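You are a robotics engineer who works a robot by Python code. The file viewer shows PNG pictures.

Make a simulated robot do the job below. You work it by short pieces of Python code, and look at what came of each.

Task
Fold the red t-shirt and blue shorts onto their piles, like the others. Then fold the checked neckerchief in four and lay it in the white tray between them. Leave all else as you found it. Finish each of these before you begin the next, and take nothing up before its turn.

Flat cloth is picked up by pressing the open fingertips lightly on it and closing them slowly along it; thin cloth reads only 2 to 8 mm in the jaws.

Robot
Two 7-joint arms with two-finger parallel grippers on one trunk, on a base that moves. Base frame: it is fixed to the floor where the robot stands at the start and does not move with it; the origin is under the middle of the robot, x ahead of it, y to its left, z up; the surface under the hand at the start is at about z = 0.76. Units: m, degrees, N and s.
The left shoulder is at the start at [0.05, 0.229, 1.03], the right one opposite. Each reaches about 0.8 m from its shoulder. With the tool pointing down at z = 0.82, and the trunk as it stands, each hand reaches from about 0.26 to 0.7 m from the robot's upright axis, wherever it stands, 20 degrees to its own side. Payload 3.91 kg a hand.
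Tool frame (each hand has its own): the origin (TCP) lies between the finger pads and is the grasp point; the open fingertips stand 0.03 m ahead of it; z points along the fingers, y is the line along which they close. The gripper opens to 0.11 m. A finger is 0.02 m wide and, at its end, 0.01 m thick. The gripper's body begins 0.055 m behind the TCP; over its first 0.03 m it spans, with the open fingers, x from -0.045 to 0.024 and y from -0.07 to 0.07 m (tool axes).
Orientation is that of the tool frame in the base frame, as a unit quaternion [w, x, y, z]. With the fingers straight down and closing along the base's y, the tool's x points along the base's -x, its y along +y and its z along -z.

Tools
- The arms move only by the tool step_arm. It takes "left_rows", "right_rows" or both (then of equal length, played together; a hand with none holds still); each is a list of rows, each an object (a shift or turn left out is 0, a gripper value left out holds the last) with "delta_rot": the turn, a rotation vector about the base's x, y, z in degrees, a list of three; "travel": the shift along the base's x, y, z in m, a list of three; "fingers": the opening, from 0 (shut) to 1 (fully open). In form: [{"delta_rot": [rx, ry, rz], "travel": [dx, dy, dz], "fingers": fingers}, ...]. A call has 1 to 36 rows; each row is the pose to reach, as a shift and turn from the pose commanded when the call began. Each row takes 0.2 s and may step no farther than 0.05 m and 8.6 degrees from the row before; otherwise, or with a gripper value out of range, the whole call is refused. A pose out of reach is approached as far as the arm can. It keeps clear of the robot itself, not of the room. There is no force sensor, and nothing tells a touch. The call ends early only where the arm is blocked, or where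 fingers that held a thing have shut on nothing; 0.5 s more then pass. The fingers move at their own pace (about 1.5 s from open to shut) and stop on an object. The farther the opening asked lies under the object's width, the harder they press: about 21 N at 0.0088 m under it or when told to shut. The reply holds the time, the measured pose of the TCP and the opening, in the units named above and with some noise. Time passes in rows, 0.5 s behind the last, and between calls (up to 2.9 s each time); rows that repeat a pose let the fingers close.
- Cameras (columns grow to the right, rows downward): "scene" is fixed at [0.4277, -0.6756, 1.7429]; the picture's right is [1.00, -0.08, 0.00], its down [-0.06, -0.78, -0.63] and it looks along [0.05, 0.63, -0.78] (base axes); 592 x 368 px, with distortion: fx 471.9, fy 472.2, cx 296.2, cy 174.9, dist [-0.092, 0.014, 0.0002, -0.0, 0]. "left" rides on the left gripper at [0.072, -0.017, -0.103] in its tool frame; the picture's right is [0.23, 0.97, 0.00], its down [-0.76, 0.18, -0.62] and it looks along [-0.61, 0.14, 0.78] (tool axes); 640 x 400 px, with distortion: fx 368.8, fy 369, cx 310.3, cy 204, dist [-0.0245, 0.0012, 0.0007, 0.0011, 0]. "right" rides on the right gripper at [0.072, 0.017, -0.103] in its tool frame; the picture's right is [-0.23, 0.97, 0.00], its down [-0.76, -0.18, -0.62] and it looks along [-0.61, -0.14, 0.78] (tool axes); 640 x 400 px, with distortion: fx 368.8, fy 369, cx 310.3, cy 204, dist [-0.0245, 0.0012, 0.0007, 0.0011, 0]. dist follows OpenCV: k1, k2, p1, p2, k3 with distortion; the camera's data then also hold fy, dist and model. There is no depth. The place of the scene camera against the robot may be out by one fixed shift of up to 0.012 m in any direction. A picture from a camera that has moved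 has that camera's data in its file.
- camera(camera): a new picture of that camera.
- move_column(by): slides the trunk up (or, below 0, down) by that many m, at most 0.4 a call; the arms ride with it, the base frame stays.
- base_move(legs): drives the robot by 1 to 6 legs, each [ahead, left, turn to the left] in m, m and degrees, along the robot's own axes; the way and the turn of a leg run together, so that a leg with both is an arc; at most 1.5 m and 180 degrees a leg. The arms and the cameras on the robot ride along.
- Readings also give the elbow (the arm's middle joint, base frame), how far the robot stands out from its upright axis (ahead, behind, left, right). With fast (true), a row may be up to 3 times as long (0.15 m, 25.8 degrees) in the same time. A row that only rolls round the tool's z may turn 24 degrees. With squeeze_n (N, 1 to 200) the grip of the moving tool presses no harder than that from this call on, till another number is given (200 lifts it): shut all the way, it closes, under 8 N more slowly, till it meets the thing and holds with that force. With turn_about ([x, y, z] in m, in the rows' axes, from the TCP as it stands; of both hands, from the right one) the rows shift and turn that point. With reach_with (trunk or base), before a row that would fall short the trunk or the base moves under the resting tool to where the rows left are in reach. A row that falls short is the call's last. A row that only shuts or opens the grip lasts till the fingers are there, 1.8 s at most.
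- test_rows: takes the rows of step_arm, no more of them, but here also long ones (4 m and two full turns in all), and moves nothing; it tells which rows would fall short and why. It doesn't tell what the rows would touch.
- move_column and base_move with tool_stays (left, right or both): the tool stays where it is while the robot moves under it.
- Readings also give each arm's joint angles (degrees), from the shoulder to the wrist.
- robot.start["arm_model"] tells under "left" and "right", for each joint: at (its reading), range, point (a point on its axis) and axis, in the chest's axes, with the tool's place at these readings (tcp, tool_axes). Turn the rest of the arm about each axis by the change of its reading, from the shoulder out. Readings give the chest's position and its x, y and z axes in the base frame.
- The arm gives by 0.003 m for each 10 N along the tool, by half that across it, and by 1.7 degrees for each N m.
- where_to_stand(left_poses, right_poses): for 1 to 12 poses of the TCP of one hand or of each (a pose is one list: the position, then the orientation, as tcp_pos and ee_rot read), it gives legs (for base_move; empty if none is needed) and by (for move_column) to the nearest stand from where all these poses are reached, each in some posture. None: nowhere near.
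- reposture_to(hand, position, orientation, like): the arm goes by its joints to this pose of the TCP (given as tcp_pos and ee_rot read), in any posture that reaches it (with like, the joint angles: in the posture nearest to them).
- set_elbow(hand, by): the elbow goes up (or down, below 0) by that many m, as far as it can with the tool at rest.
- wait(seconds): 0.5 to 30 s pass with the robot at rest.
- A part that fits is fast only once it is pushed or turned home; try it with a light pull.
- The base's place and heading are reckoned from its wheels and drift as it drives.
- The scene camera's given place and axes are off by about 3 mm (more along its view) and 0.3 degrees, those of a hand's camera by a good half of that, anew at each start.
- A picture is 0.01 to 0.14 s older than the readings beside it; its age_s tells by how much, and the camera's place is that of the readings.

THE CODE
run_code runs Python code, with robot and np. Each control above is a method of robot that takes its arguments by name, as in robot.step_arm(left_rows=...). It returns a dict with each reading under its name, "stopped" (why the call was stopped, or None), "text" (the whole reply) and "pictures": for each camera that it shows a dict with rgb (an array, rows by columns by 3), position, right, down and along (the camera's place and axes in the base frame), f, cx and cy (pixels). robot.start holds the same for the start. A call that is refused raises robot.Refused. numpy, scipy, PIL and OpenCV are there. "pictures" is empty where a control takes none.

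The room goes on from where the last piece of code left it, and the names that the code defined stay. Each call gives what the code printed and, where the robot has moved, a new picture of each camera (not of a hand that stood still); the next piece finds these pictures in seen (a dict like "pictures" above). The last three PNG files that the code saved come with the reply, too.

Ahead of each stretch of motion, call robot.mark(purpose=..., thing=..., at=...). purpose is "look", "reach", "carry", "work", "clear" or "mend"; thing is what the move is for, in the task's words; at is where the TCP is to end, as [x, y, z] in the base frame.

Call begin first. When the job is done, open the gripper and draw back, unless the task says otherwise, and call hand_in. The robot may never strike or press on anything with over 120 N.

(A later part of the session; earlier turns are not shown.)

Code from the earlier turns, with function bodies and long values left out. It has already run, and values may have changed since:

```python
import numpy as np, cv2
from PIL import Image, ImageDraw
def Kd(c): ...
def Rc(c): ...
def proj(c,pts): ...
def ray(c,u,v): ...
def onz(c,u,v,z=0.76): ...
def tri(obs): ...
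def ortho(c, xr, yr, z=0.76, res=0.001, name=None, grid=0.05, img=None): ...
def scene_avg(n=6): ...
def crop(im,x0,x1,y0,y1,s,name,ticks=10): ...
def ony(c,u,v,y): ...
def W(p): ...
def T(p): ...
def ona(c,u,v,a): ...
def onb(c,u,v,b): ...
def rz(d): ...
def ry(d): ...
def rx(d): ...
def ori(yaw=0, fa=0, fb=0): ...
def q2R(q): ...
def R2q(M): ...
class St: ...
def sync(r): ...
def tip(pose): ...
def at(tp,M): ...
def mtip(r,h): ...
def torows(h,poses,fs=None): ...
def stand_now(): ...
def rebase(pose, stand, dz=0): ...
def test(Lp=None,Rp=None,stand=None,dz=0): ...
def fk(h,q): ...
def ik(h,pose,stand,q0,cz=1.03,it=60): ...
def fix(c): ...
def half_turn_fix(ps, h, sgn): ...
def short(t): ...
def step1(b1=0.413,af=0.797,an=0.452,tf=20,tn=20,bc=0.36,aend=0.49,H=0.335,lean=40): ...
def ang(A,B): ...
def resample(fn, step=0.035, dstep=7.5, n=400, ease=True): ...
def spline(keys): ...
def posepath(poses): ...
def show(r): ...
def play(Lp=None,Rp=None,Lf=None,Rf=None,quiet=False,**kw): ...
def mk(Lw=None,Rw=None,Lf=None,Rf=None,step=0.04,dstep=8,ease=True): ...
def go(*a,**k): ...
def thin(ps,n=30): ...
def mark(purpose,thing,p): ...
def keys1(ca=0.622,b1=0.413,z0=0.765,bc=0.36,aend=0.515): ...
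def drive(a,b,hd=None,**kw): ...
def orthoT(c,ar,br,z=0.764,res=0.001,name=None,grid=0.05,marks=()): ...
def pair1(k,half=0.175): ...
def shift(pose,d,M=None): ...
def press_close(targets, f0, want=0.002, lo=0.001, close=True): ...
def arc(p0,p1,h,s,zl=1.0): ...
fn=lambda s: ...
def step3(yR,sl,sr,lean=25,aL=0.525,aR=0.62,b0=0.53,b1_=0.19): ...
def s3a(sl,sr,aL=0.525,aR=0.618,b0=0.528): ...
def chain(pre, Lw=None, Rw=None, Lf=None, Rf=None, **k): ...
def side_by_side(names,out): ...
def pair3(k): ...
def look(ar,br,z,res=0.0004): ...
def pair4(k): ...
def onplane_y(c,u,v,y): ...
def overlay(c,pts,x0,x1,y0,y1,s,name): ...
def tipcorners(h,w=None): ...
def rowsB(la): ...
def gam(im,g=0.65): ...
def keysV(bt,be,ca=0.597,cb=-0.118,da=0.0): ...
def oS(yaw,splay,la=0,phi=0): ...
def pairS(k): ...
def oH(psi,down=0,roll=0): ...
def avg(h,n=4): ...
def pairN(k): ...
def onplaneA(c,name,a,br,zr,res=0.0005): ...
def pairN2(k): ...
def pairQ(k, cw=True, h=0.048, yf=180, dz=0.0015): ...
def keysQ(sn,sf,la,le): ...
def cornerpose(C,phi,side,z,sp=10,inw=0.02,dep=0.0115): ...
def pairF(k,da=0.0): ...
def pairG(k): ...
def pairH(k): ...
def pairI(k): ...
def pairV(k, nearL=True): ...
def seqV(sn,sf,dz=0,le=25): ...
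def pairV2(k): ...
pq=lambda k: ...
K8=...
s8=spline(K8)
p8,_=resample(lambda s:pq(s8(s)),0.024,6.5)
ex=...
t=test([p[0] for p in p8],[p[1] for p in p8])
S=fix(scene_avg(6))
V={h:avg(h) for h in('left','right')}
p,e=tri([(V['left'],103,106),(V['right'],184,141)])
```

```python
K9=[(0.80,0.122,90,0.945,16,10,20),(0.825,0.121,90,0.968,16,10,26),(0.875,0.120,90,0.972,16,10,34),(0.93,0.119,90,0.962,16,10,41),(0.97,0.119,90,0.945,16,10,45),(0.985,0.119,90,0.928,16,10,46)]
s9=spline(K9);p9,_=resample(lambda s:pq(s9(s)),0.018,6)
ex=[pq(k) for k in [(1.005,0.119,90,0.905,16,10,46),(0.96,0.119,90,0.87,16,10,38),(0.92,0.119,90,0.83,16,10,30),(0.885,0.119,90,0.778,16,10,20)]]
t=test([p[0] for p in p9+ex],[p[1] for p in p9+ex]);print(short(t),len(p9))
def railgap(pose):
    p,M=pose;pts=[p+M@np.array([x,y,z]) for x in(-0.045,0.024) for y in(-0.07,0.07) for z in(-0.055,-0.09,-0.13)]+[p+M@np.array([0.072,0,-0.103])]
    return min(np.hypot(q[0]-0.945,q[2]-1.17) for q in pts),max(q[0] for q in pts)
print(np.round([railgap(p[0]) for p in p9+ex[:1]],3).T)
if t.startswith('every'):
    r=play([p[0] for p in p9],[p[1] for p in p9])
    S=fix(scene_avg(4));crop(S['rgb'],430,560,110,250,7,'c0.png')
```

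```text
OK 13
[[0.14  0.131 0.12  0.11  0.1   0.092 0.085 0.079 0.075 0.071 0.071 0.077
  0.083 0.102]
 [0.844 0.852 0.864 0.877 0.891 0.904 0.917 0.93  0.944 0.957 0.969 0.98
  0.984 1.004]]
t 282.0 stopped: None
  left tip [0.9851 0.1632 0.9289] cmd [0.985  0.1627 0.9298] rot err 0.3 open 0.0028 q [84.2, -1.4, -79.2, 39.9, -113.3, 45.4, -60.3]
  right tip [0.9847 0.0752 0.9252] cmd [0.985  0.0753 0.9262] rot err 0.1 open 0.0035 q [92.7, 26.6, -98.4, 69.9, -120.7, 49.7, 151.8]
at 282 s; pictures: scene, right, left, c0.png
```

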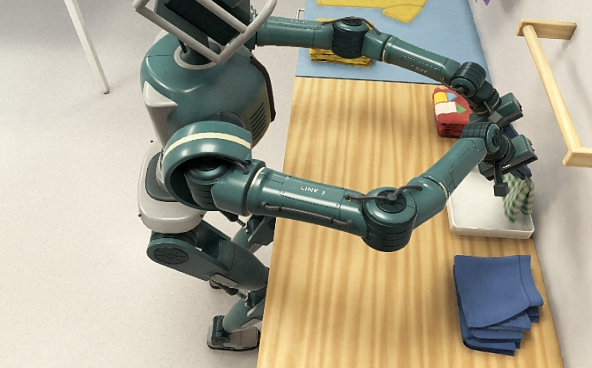

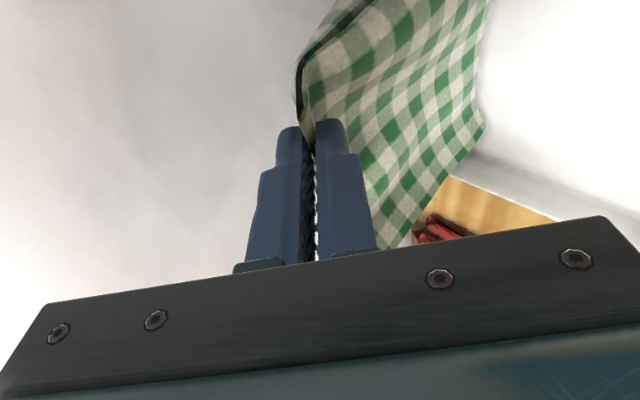

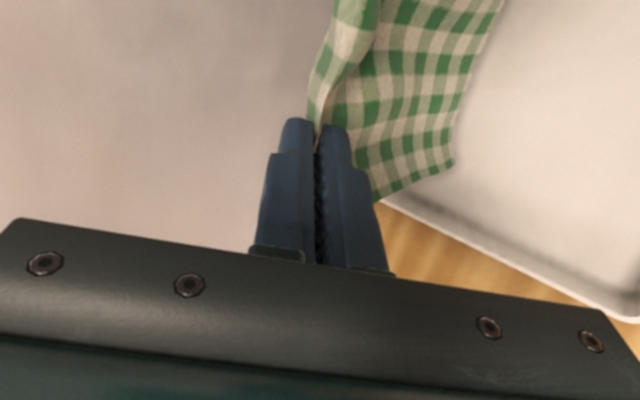

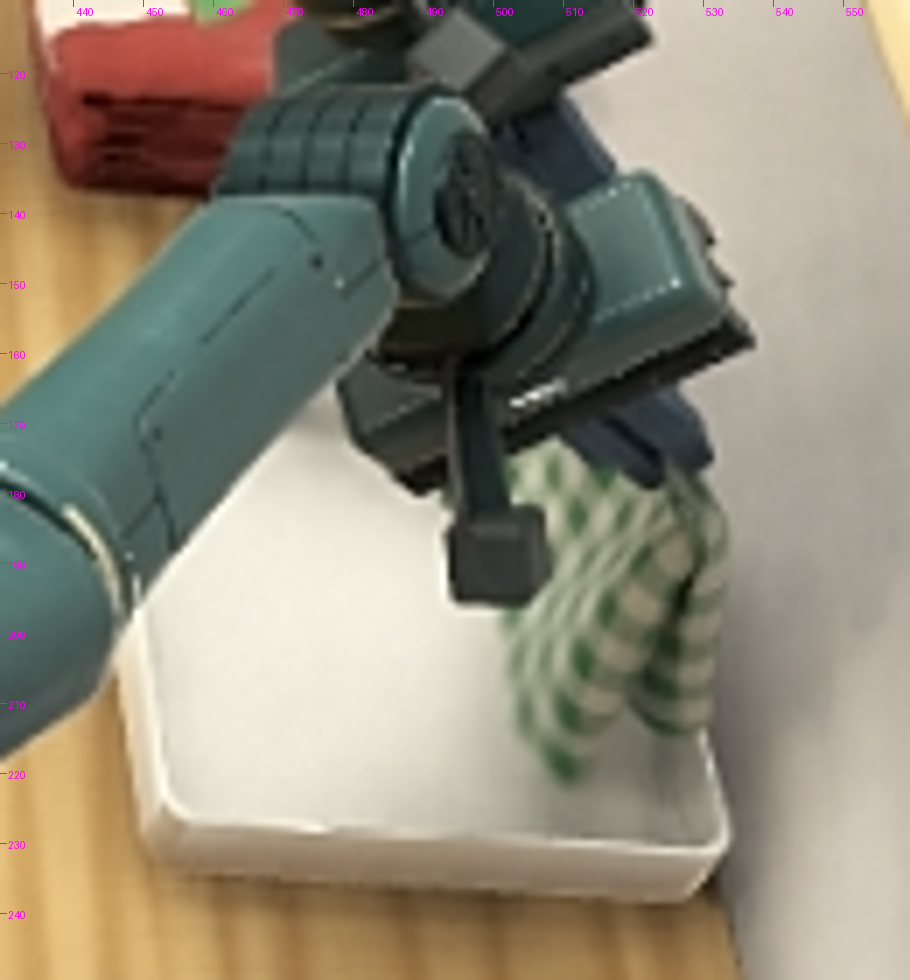

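```python
S=fix(scene_avg(6));V={h:avg(h) for h in('left','right')}
crop(S['rgb'],485,545,165,240,12,'c0.png',ticks=5)
crop(V['left']['rgb'],340,540,0,230,4,'/tmp/a.png');crop(V['right']['rgb'],340,540,0,230,4,'/tmp/b.png');side_by_side(['/tmp/a.png','/tmp/b.png'],'c1.png')
for n,(u,v) in {'near half end':(510,221),'far half end':(526,214.5)}.items():
    for b in (0.04,0.05): print(n,b,np.round(onb(S,u,v,b),4))
p,e=tri([(V['left'],455,165),(V['right'],485,128)]);print('corner',T(p).round(4),e)
```

```text
near half end 0.04 [0.9814 0.04   0.8001]
near half end 0.05 [0.9884 0.05   0.7858]
far half end 0.04 [1.0091 0.04   0.8311]
far half end 0.05 [1.0166 0.05   0.8173]
corner [0.9802 0.1834 0.7622] [0.0007250830217275633, 0.000725083021726991]
at 283 s; pictures: a.png, b.png, c1.png
```

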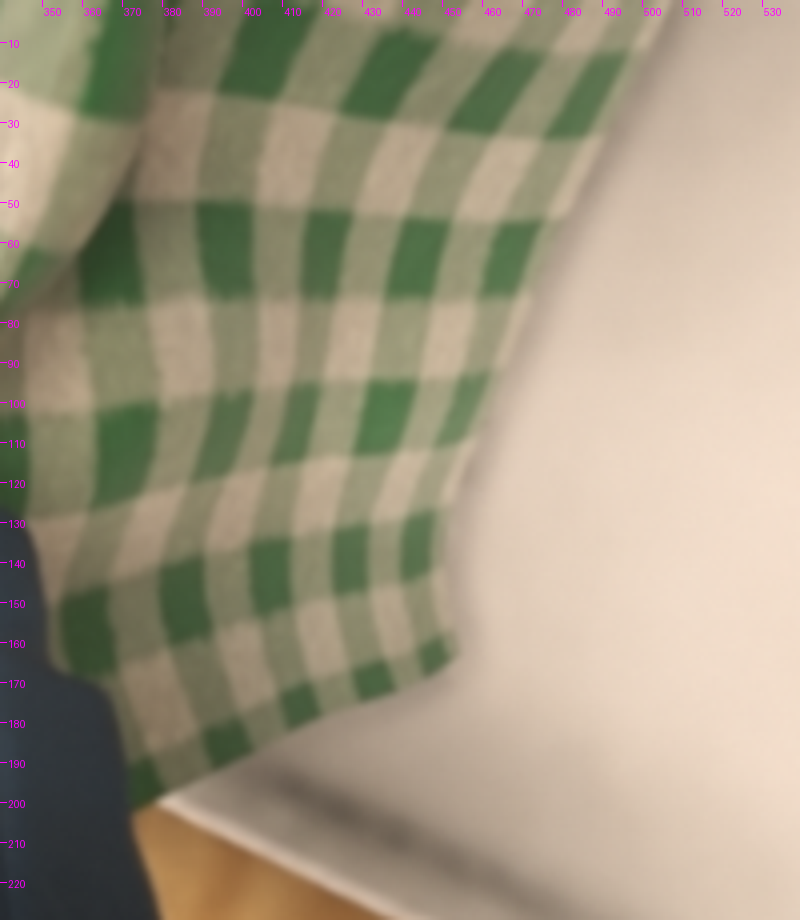

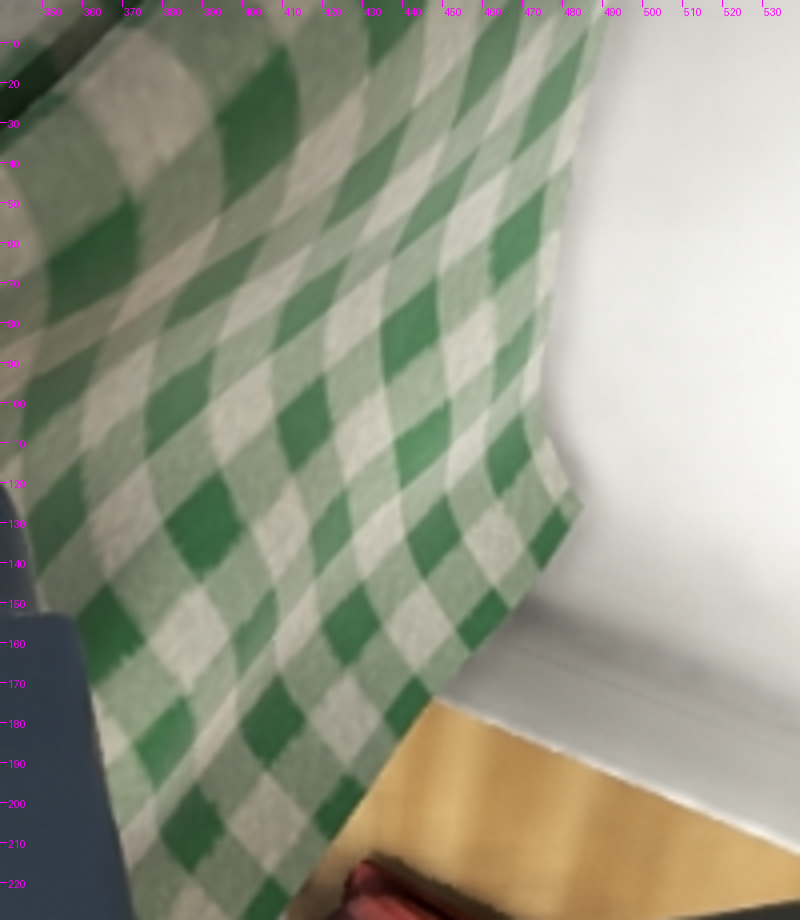

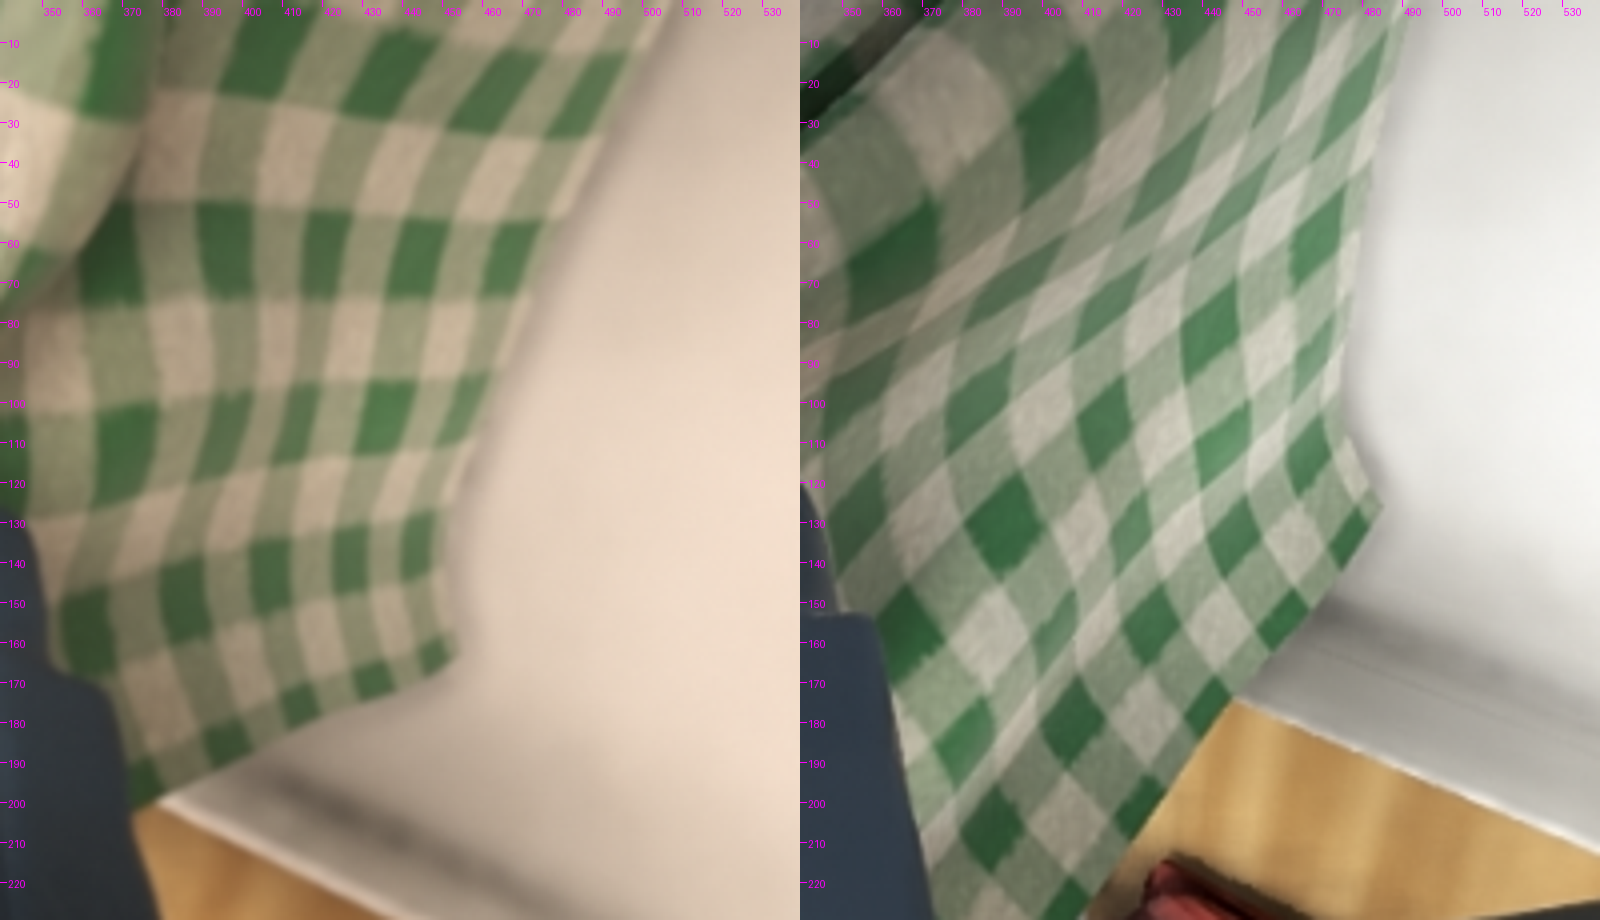

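```python
rows={'left':[(444,136),(456,102),(467,63),(487,22)],'right':[(466,114),(468,87),(469,58),(478,20)]}
for h in rows:
    for z in (0.775,0.785,0.795,0.805):
        P=np.array([T(onz(V[h],u,v,z)) for u,v in rows[h]]);print(h,z,np.linalg.norm(np.diff(P,axis=0),axis=1).round(4),P[0].round(3),P[-1].round(3))
for a,z,la in ((1.01,0.92,50),(1.015,0.92,52),(1.02,0.92,55),(1.015,0.915,50)):
    P=[pq((a,0.119,90,z,16,10,la))];print(a,la,short(test([P[0][0]],[P[0][1]])),np.round(railgap(P[0][0]),3),np.round(railgap(P[0][1]),3))
```

```text
left 0.775 [0.0247 0.0263 0.0268] [0.99  0.164 0.775] [0.989 0.087 0.775]
left 0.785 [0.0238 0.0253 0.0258] [0.987 0.163 0.785] [0.985 0.088 0.785]
left 0.795 [0.0229 0.0243 0.0248] [0.983 0.162 0.795] [0.981 0.09  0.795]
left 0.805 [0.022  0.0233 0.0238] [0.979 0.16  0.805] [0.978 0.091 0.805]
right 0.775 [0.023  0.0218 0.0259] [0.991 0.165 0.775] [0.99  0.094 0.775]
right 0.785 [0.022  0.0208 0.0247] [0.987 0.157 0.785] [0.985 0.089 0.785]
right 0.795 [0.021  0.0198 0.0236] [0.982 0.148 0.795] [0.98  0.084 0.795]
right 0.805 [0.0199 0.0188 0.0224] [0.977 0.14  0.805] [0.976 0.079 0.805]
1.01 50 OK [0.092 1.002] [0.093 0.994]
1.015 52 OK [0.095 1.003] [0.096 0.995]
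1.02 55 OK [0.1   1.003] [0.102 0.995]
1.015 50 OK [0.097 1.007] [0.098 0.999]
at 283 s; pictures: scene
```

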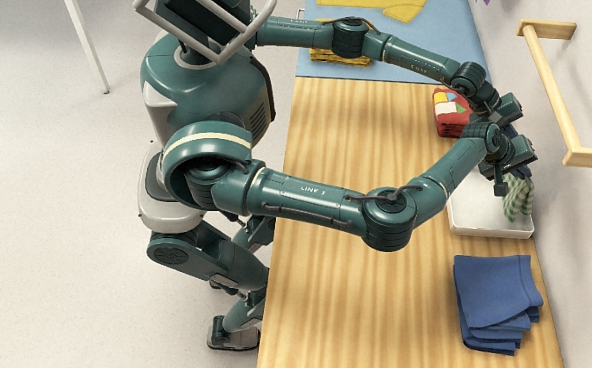

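```python
KA_=[(0.985,0.119,90,0.928,16,10,46),(1.005,0.119,90,0.924,16,10,49),(1.012,0.119,90,0.914,16,10,50),(0.998,0.119,90,0.903,16,10,48),(0.975,0.119,90,0.894,16,10,45),(0.955,0.119,90,0.882,16,10,42)]
sA=spline(KA_);pA_,_=resample(lambda s:pq(sA(s)),0.010,6)
t=test([p[0] for p in pA_],[p[1] for p in pA_]);print(short(t),len(pA_))
if t.startswith('every'):
    r=play([p[0] for p in pA_],[p[1] for p in pA_])
    S=fix(scene_avg(4));crop(S['rgb'],440,550,140,250,8,'c0.png')
```

```text
OK 11
t 285.5 stopped: None
  left tip [0.9549 0.1631 0.8834] cmd [0.955  0.1627 0.8838] rot err 0.1 open 0.0028 q [80.3, 3.3, -82.1, 49.9, -116.3, 46.7, -52.6]
  right tip [0.9545 0.0752 0.8802] cmd [0.955  0.0753 0.8802] rot err 0.2 open 0.0035 q [89.3, 28.8, -99.5, 75.4, -122.6, 50.4, 156.1]
at 286 s; pictures: scene, right, left, c0.png
```

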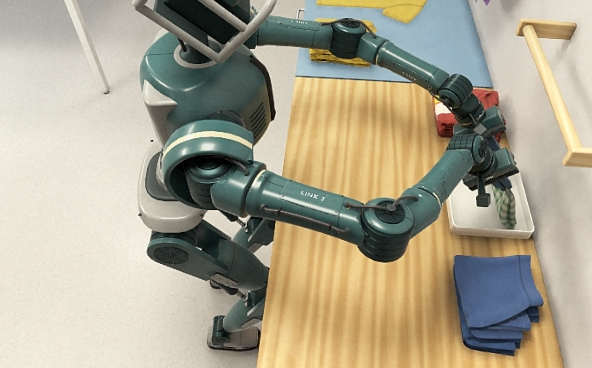

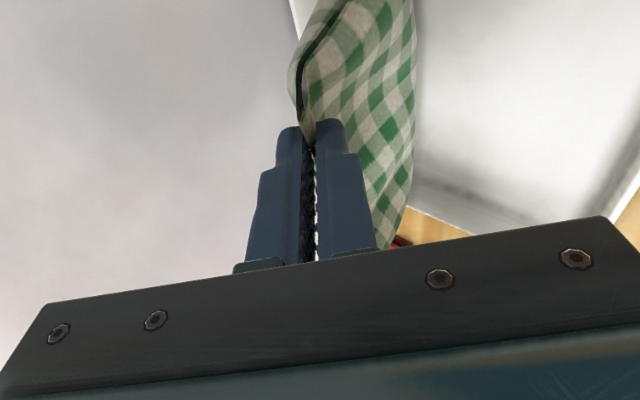

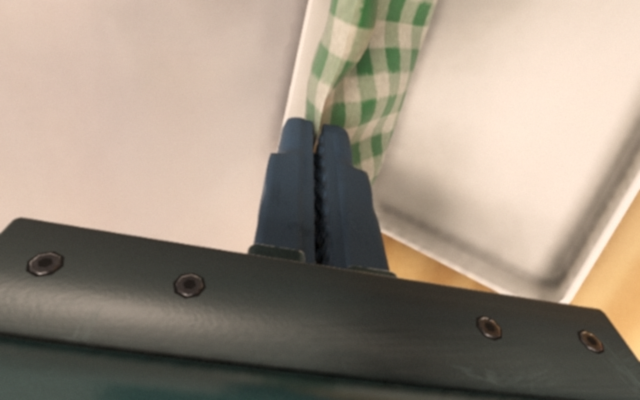

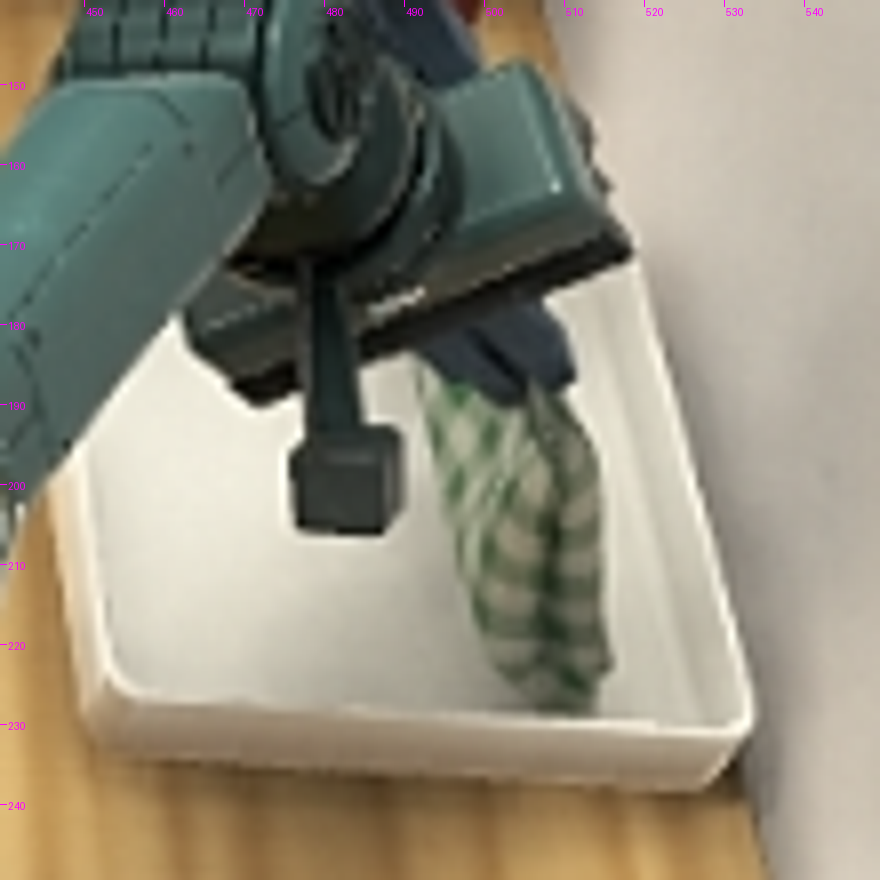

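```python
for u,v in ((513.5,227),(516,223),(504,227)): print(T(onz(S,u,v,0.768)).round(4),np.round(onb(S,u,v,0.047),4))
KB_=[(0.955,0.119,90,0.882,16,10,42),(0.928,0.119,90,0.858,16,10,36),(0.905,0.119,90,0.83,16,10,30),(0.892,0.119,90,0.803,16,10,25)]
sB=spline(KB_);pB_,_=resample(lambda s:pq(sB(s)),0.013,6)
t=test([p[0] for p in pB_],[p[1] for p in pB_]);print(short(t),len(pB_))
if t.startswith('every'):
    r=play([p[0] for p in pB_],[p[1] for p in pB_])
    S=fix(scene_avg(4));crop(S['rgb'],440,550,140,250,8,'c0.png')
```

```text
[1.0027 0.045  0.768 ] [1.0041 0.047  0.7651]
[1.0116 0.0576 0.768 ] [1.0038 0.047  0.7832]
[0.9783 0.0432 0.768 ] [0.9809 0.047  0.7625]
OK 9
t 287.8 stopped: None
  left tip [0.8922 0.1631 0.8041] cmd [0.892  0.1627 0.8048] rot err 0.2 open 0.0028 q [75.7, 4.2, -82.5, 51.8, -108.0, 56.9, -53.7]
  right tip [0.8911 0.0755 0.8006] cmd [0.892  0.0753 0.8012] rot err 0.2 open 0.0035 q [85.0, 29.0, -100.4, 76.5, -109.2, 54.8, 151.8]
at 288 s; pictures: scene, right, left, c0.png
```

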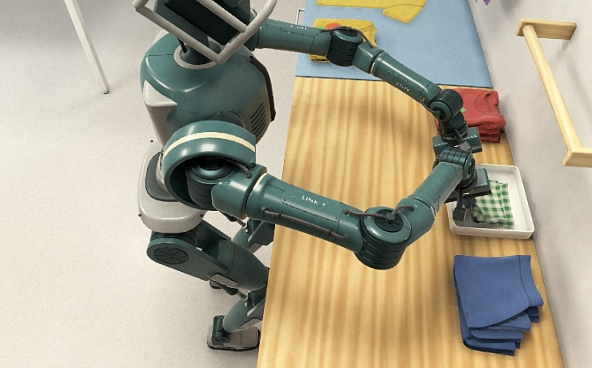

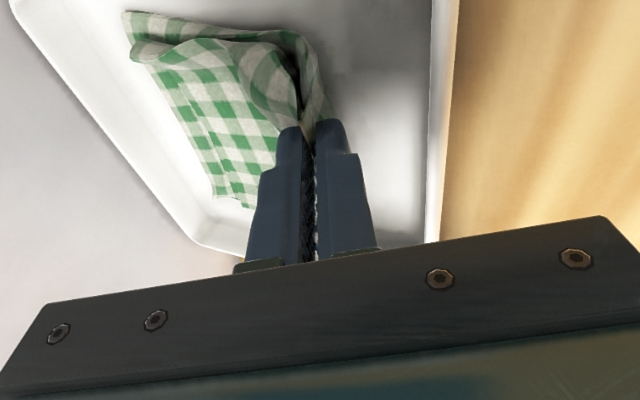

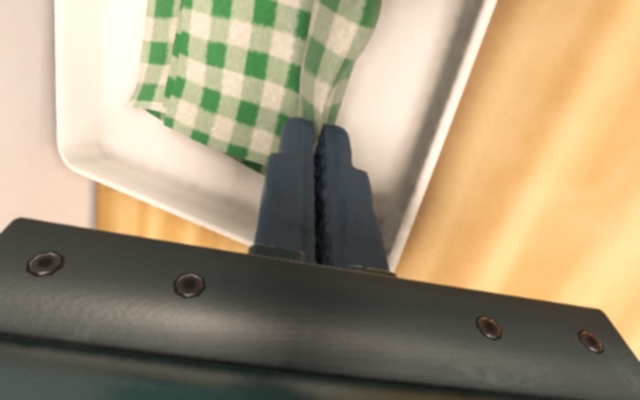

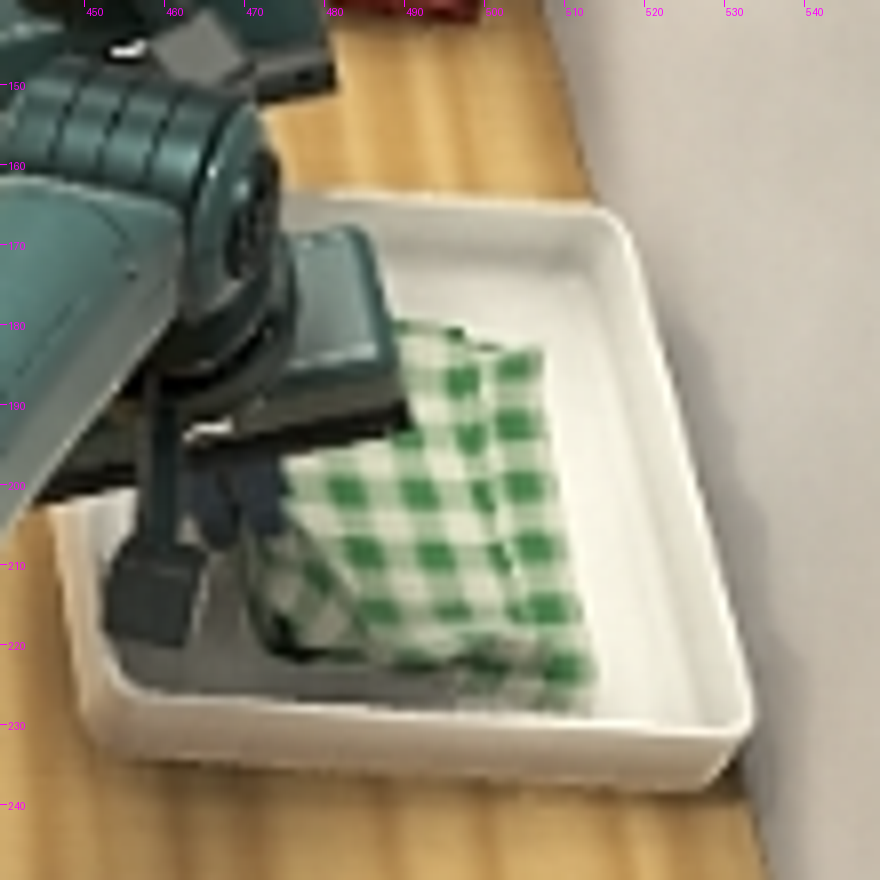

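```python
V={h:avg(h) for h in('left','right')}
orthoT(V['left'],(0.80,1.06),(0.0,0.26),z=0.80,name='/tmp/a.png',res=0.00033,grid=0.02)
orthoT(V['right'],(0.80,1.06),(0.0,0.26),z=0.80,name='/tmp/b.png',res=0.00033,grid=0.02)
side_by_side(['/tmp/a.png','/tmp/b.png'],'o0.png')
orthoT(V['left'],(0.80,1.06),(0.0,0.26),z=0.768,name='/tmp/a.png',res=0.00033,grid=0.02)
orthoT(V['right'],(0.80,1.06),(0.0,0.26),z=0.766,name='/tmp/b.png',res=0.00033,grid=0.02)
side_by_side(['/tmp/a.png','/tmp/b.png'],'o1.png')
import shutil;shutil.copy('o0.png','o2.png');shutil.copy('o1.png','o3.png')
for h in V: print(h,T(V[h]['position']).round(3))
Image.open('o0.png').save('o0.png');Image.open('o1.png').save('o1.png')
```

```text
left [0.845 0.131 0.946]
right [ 0.826 -0.02   0.9  ]
at 288 s; pictures: o3.png, o0.png, o1.png
```

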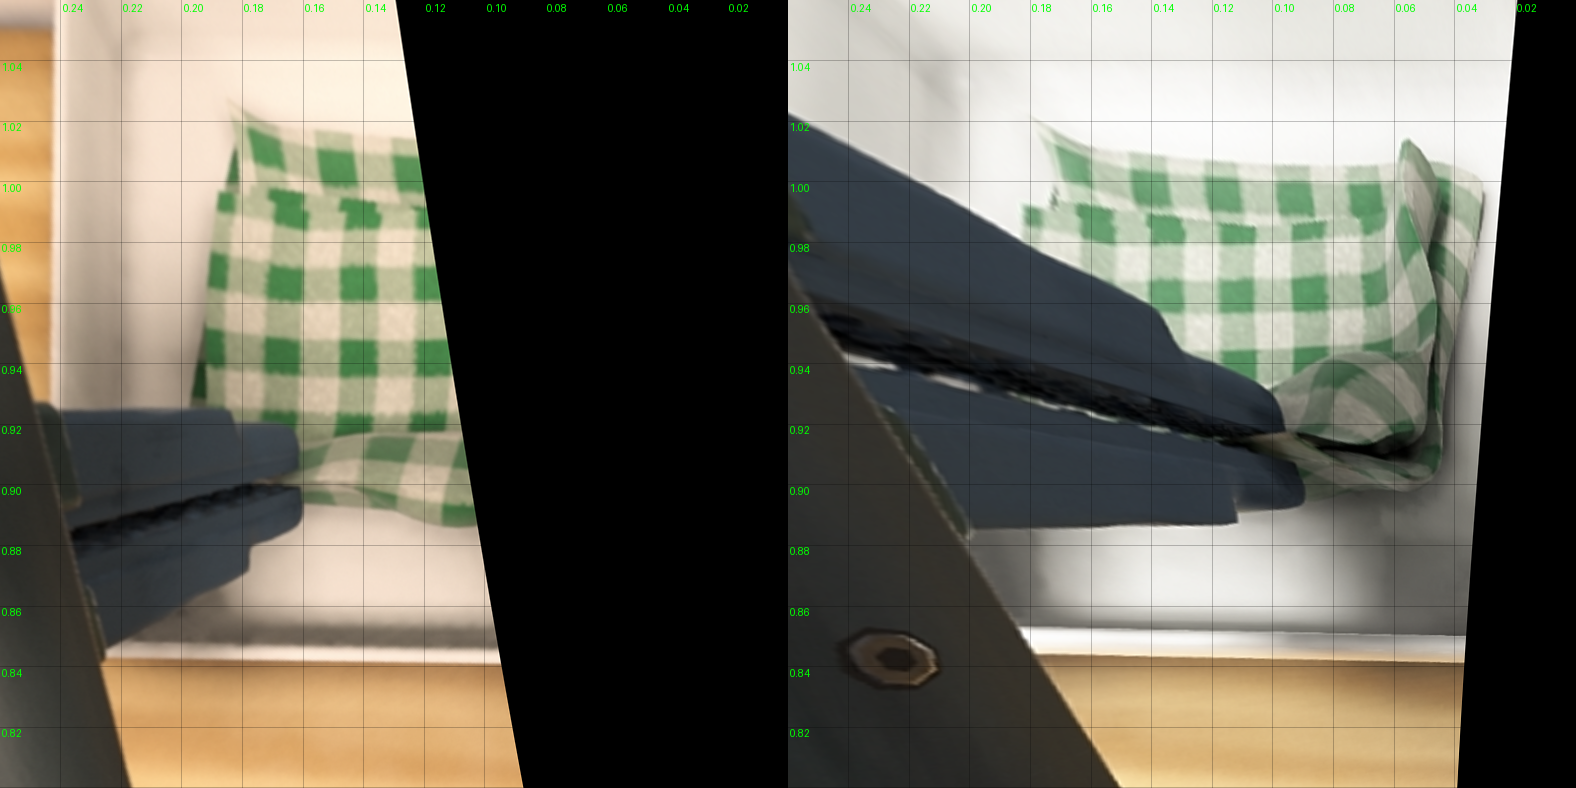

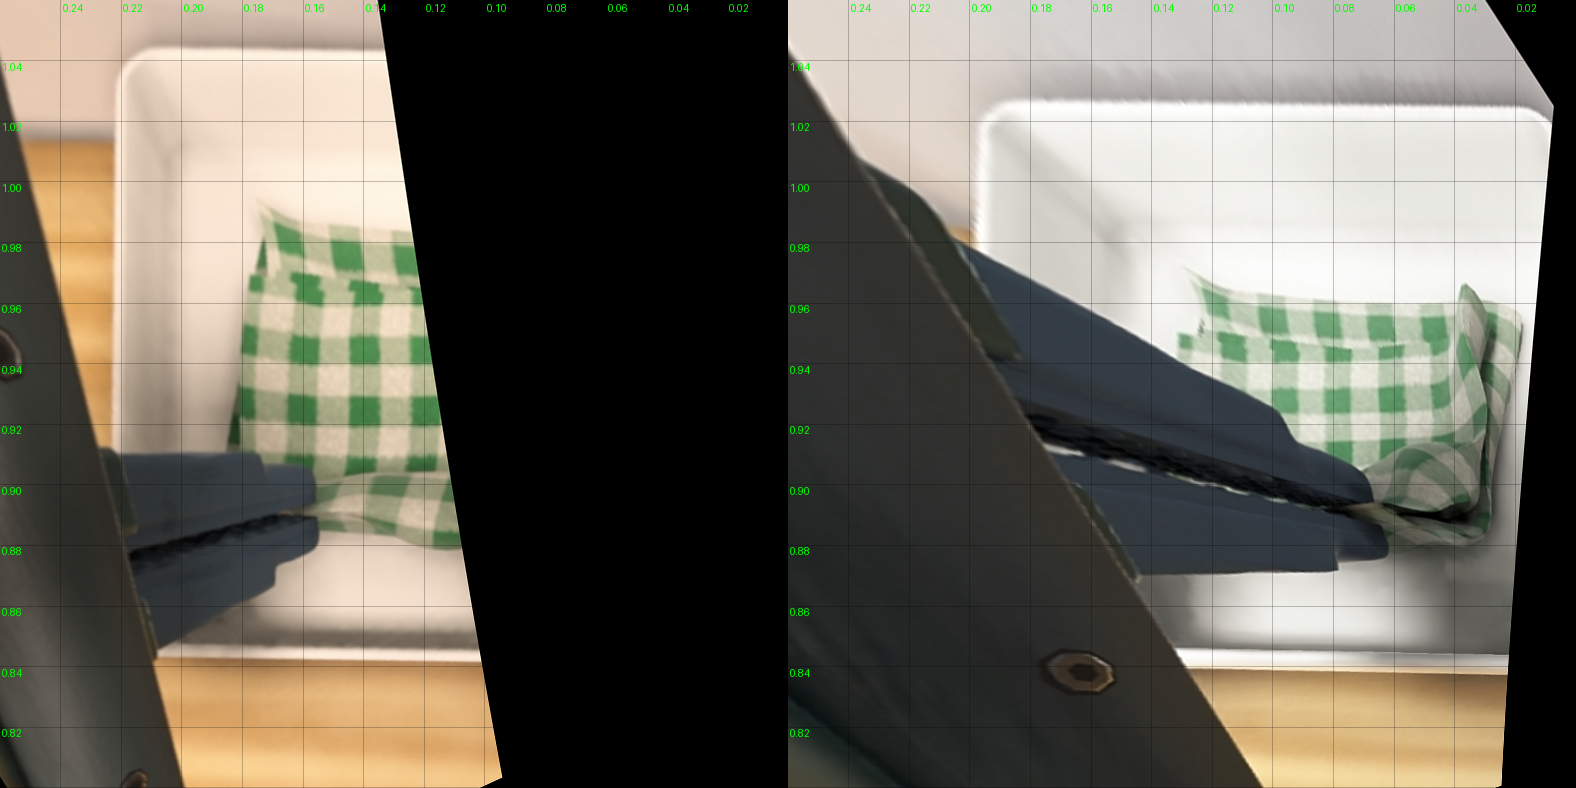

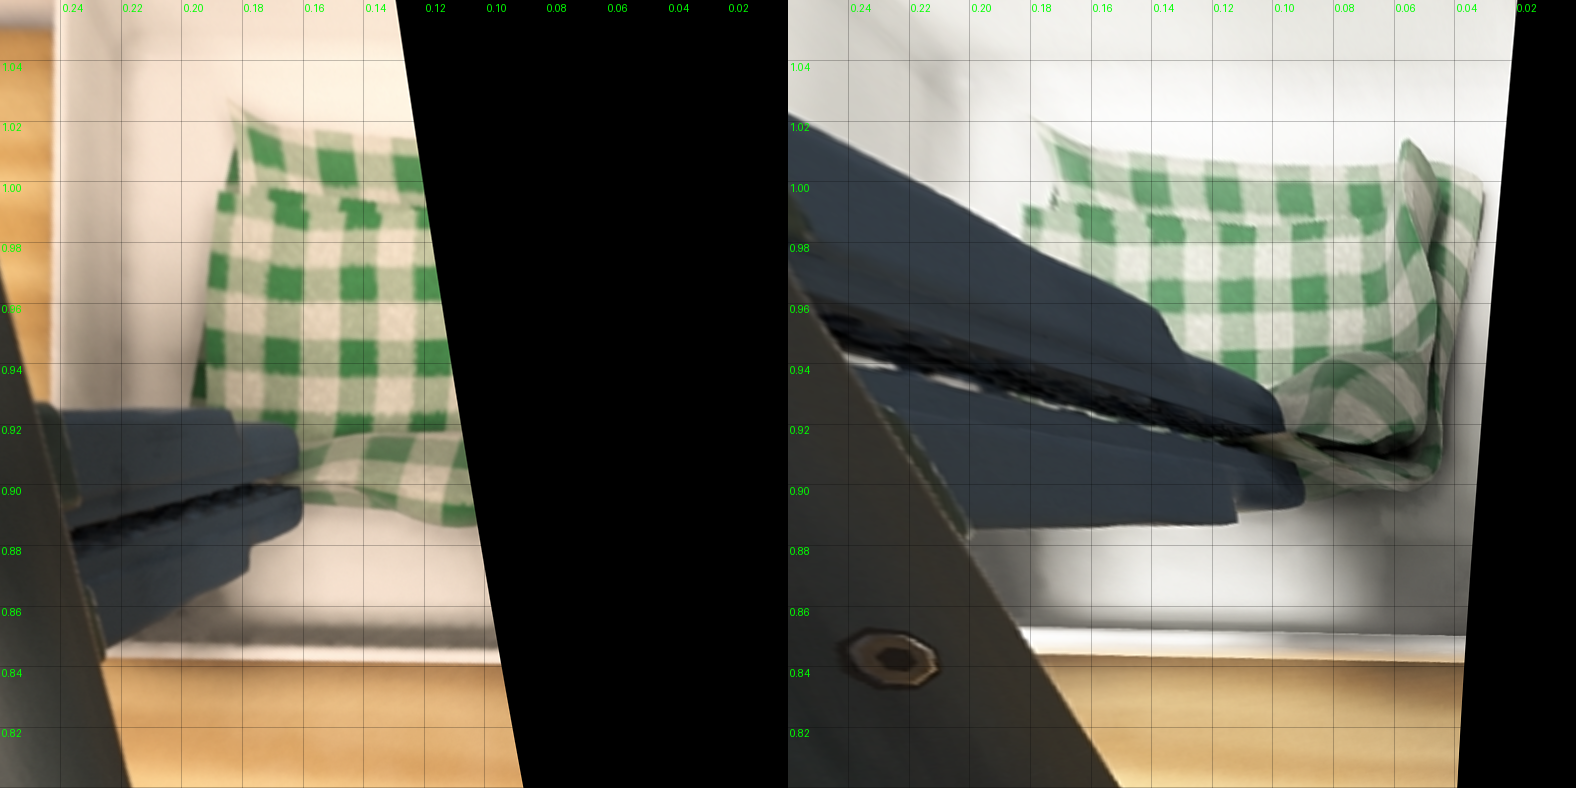

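```python
KC_=[(0.892,0.119,90,0.803,16,10,25),(0.881,0.120,90,0.79,16,10,18),(0.877,0.121,90,0.779,16,10,14),(0.883,0.122,90,0.7735,16,10,17),(0.892,0.122,90,0.773,16,10,21)]
sC=spline(KC_);pC_,_=resample(lambda s:pq(sC(s)),0.008,5)
t=test([p[0] for p in pC_],[p[1] for p in pC_]);print(short(t),len(pC_))
if t.startswith('every'):
    r=play([p[0] for p in pC_],[p[1] for p in pC_])
    S=fix(scene_avg(4));crop(S['rgb'],440,550,140,250,8,'c0.png')
    V={h:avg(h) for h in('left','right')}
    orthoT(V['left'],(0.80,1.06),(0.0,0.26),z=0.768,name='/tmp/a.png',res=0.00033,grid=0.02)
    orthoT(V['right'],(0.80,1.06),(0.0,0.26),z=0.766,name='/tmp/b.png',res=0.00033,grid=0.02)
    side_by_side(['/tmp/a.png','/tmp/b.png'],'o0.png');Image.open('c0.png').save('c0.png')
```

```text
OK 6
t 289.5 stopped: None
  left tip [0.8918 0.1659 0.7747] cmd [0.892  0.1657 0.7748] rot err 0.3 open 0.0028 q [74.0, 0.2, -82.0, 42.2, -104.2, 57.6, -60.3]
  right tip [0.8912 0.0786 0.7713] cmd [0.892  0.0783 0.7712] rot err 0.2 open 0.0035 q [81.9, 25.9, -99.8, 69.8, -105.0, 54.8, 146.6]
at 289 s; pictures: scene, right, left, b.png, o0.png, c0.png
```

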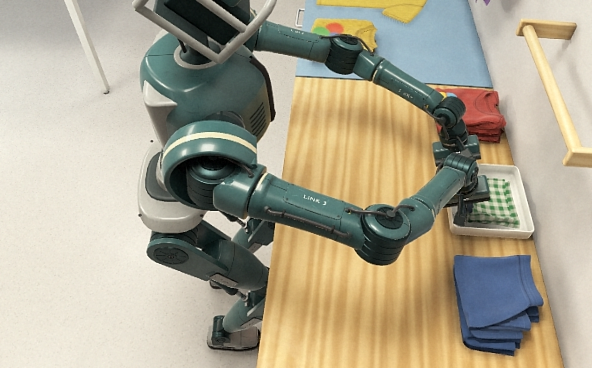

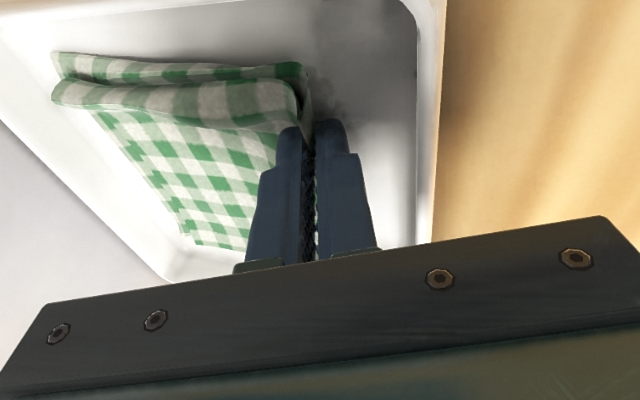

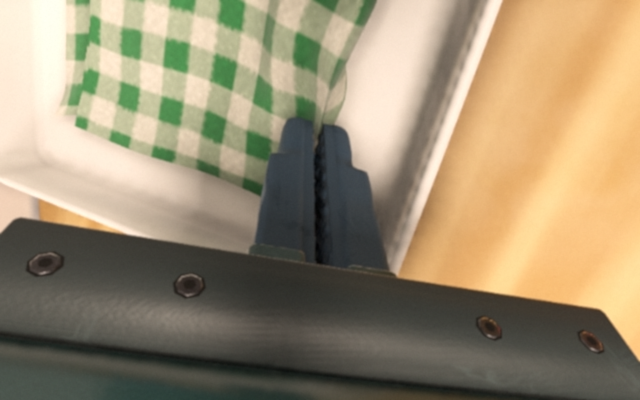

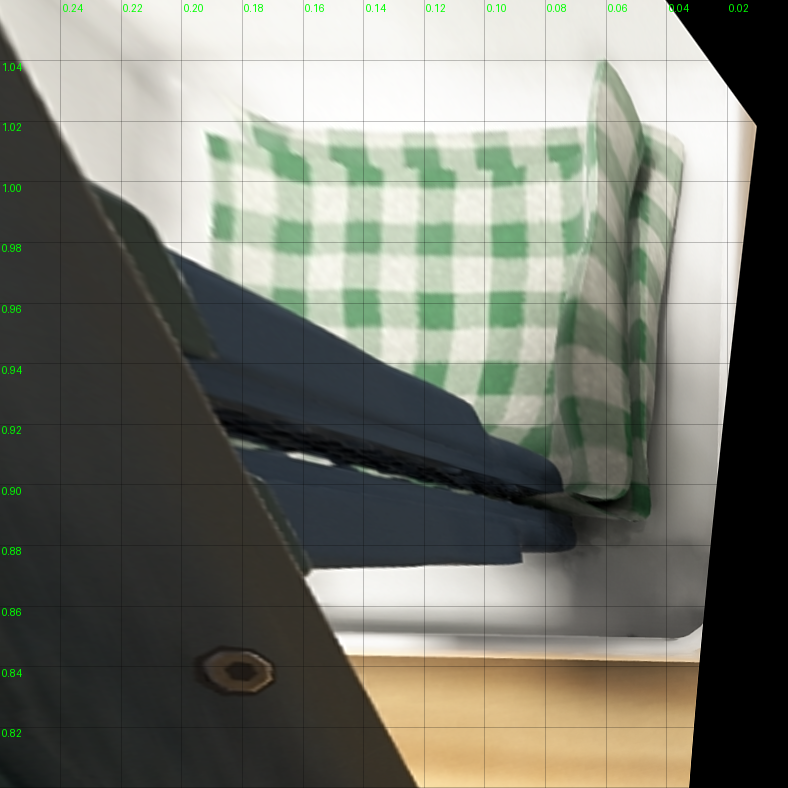

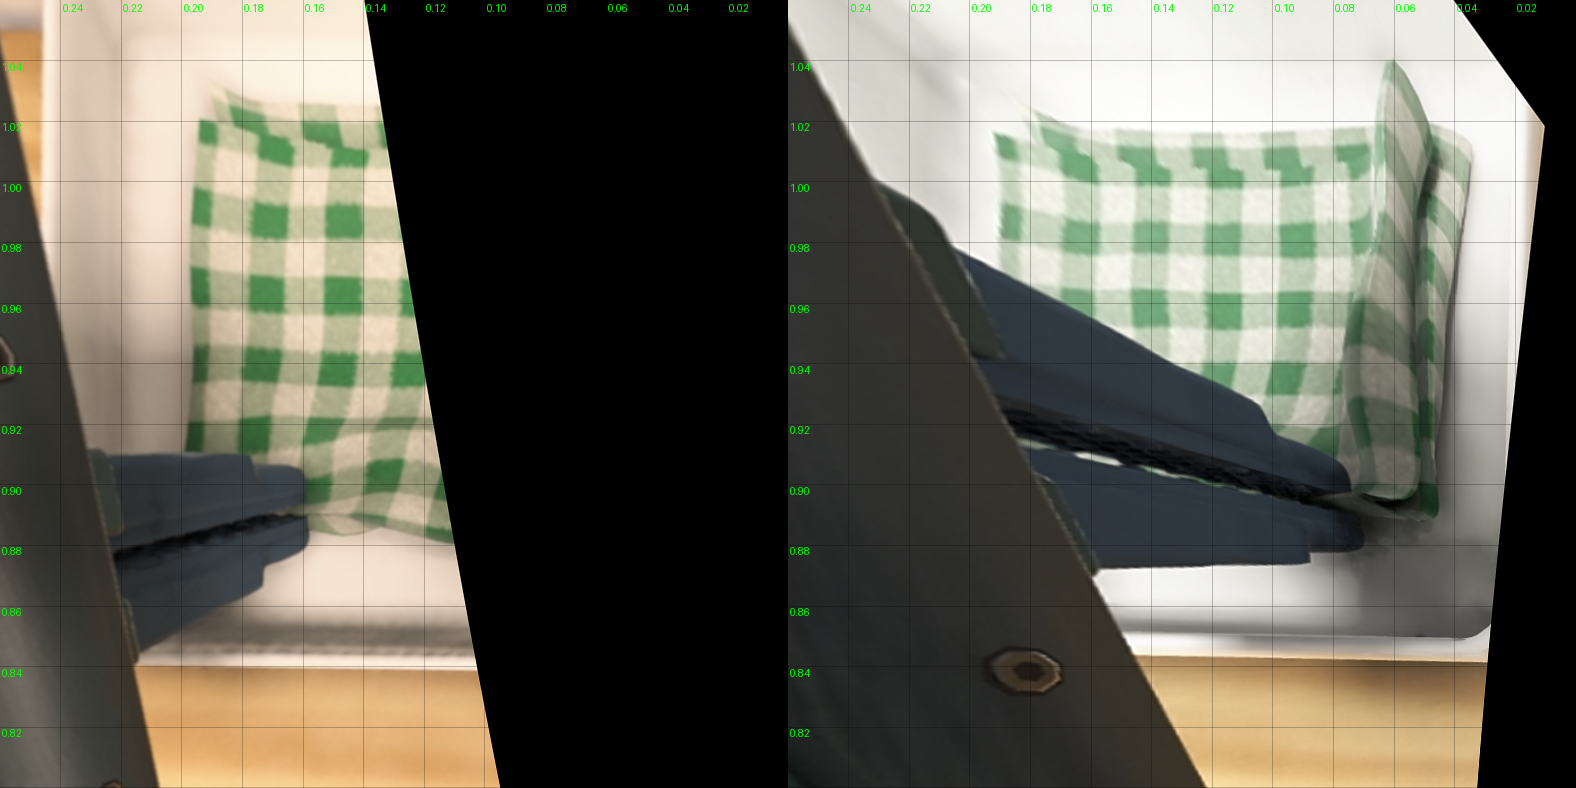

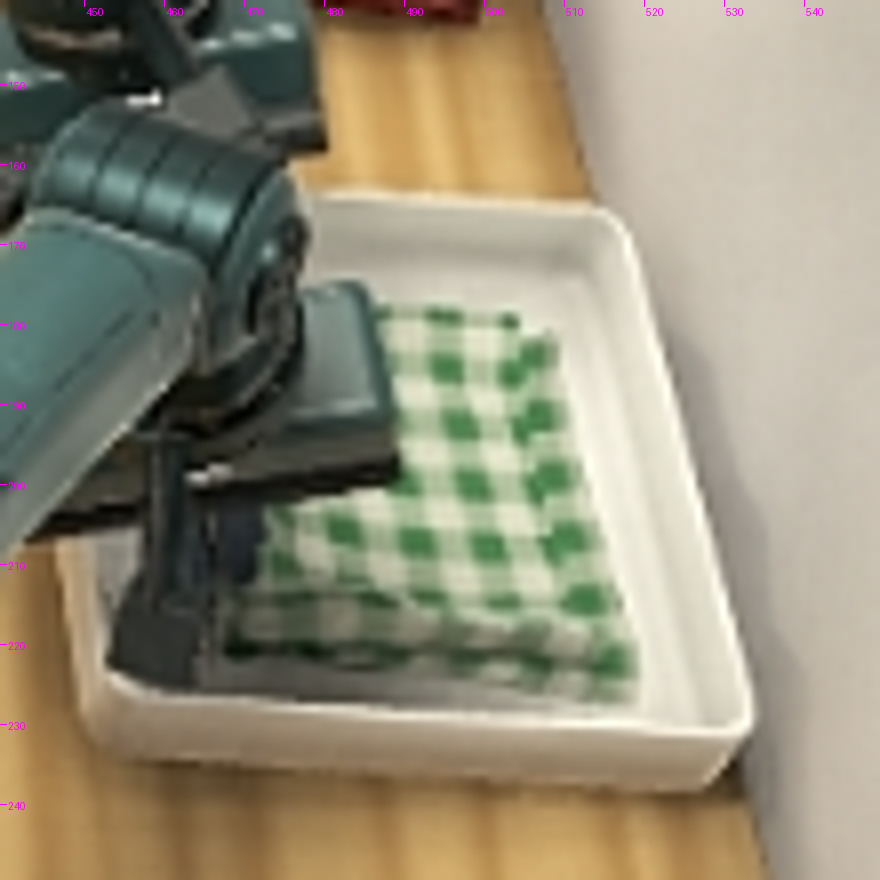

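```python
rel=[(0.892,0.122,90,0.7735,16,10,21),(0.892,0.122,90,0.776,16,10,21),(0.890,0.122,90,0.784,16,10,20),(0.886,0.122,90,0.798,16,10,19),(0.880,0.122,90,0.816,16,10,19),(0.872,0.122,90,0.832,16,10,19)]
fs=[0.13,0.17,0.19,0.2,0.22,0.25]
P=[pq(k) for k in rel]
t=test([p[0] for p in P],[p[1] for p in P]);print(short(t))
if t.startswith('every'):
    mark('clear','checked neckerchief',P[-1][1][0]);r=play([p[0] for p in P],[p[1] for p in P],fs,fs)
    S=fix(scene_avg(4));crop(S['rgb'],440,550,140,250,8,'c0.png')
    V={h:avg(h) for h in('left','right')}
    orthoT(V['left'],(0.80,1.06),(0.0,0.26),z=0.768,name='/tmp/a.png',res=0.00033,grid=0.02)
    orthoT(V['right'],(0.80,1.06),(0.0,0.26),z=0.766,name='/tmp/b.png',res=0.00033,grid=0.02)
    side_by_side(['/tmp/a.png','/tmp/b.png'],'o0.png');Image.open('c0.png').save('c0.png')
    crop(V['right']['rgb'],100,420,0,260,3,'c1.png')
```

```text
OK
t 296.1 stopped: None
  left tip [0.8719 0.1659 0.8334] cmd [0.872  0.1657 0.8338] rot err 0.2 open 0.0276 q [78.9, 5.6, -81.2, 54.8, -103.1, 65.2, -52.8]
  right tip [0.8718 0.0778 0.83  ] cmd [0.872  0.0783 0.8302] rot err 0.2 open 0.0276 q [87.6, 29.3, -97.4, 77.6, -101.5, 62.7, 148.5]
at 296 s; pictures: scene, right, left, o0.png, c0.png, c1.png
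```

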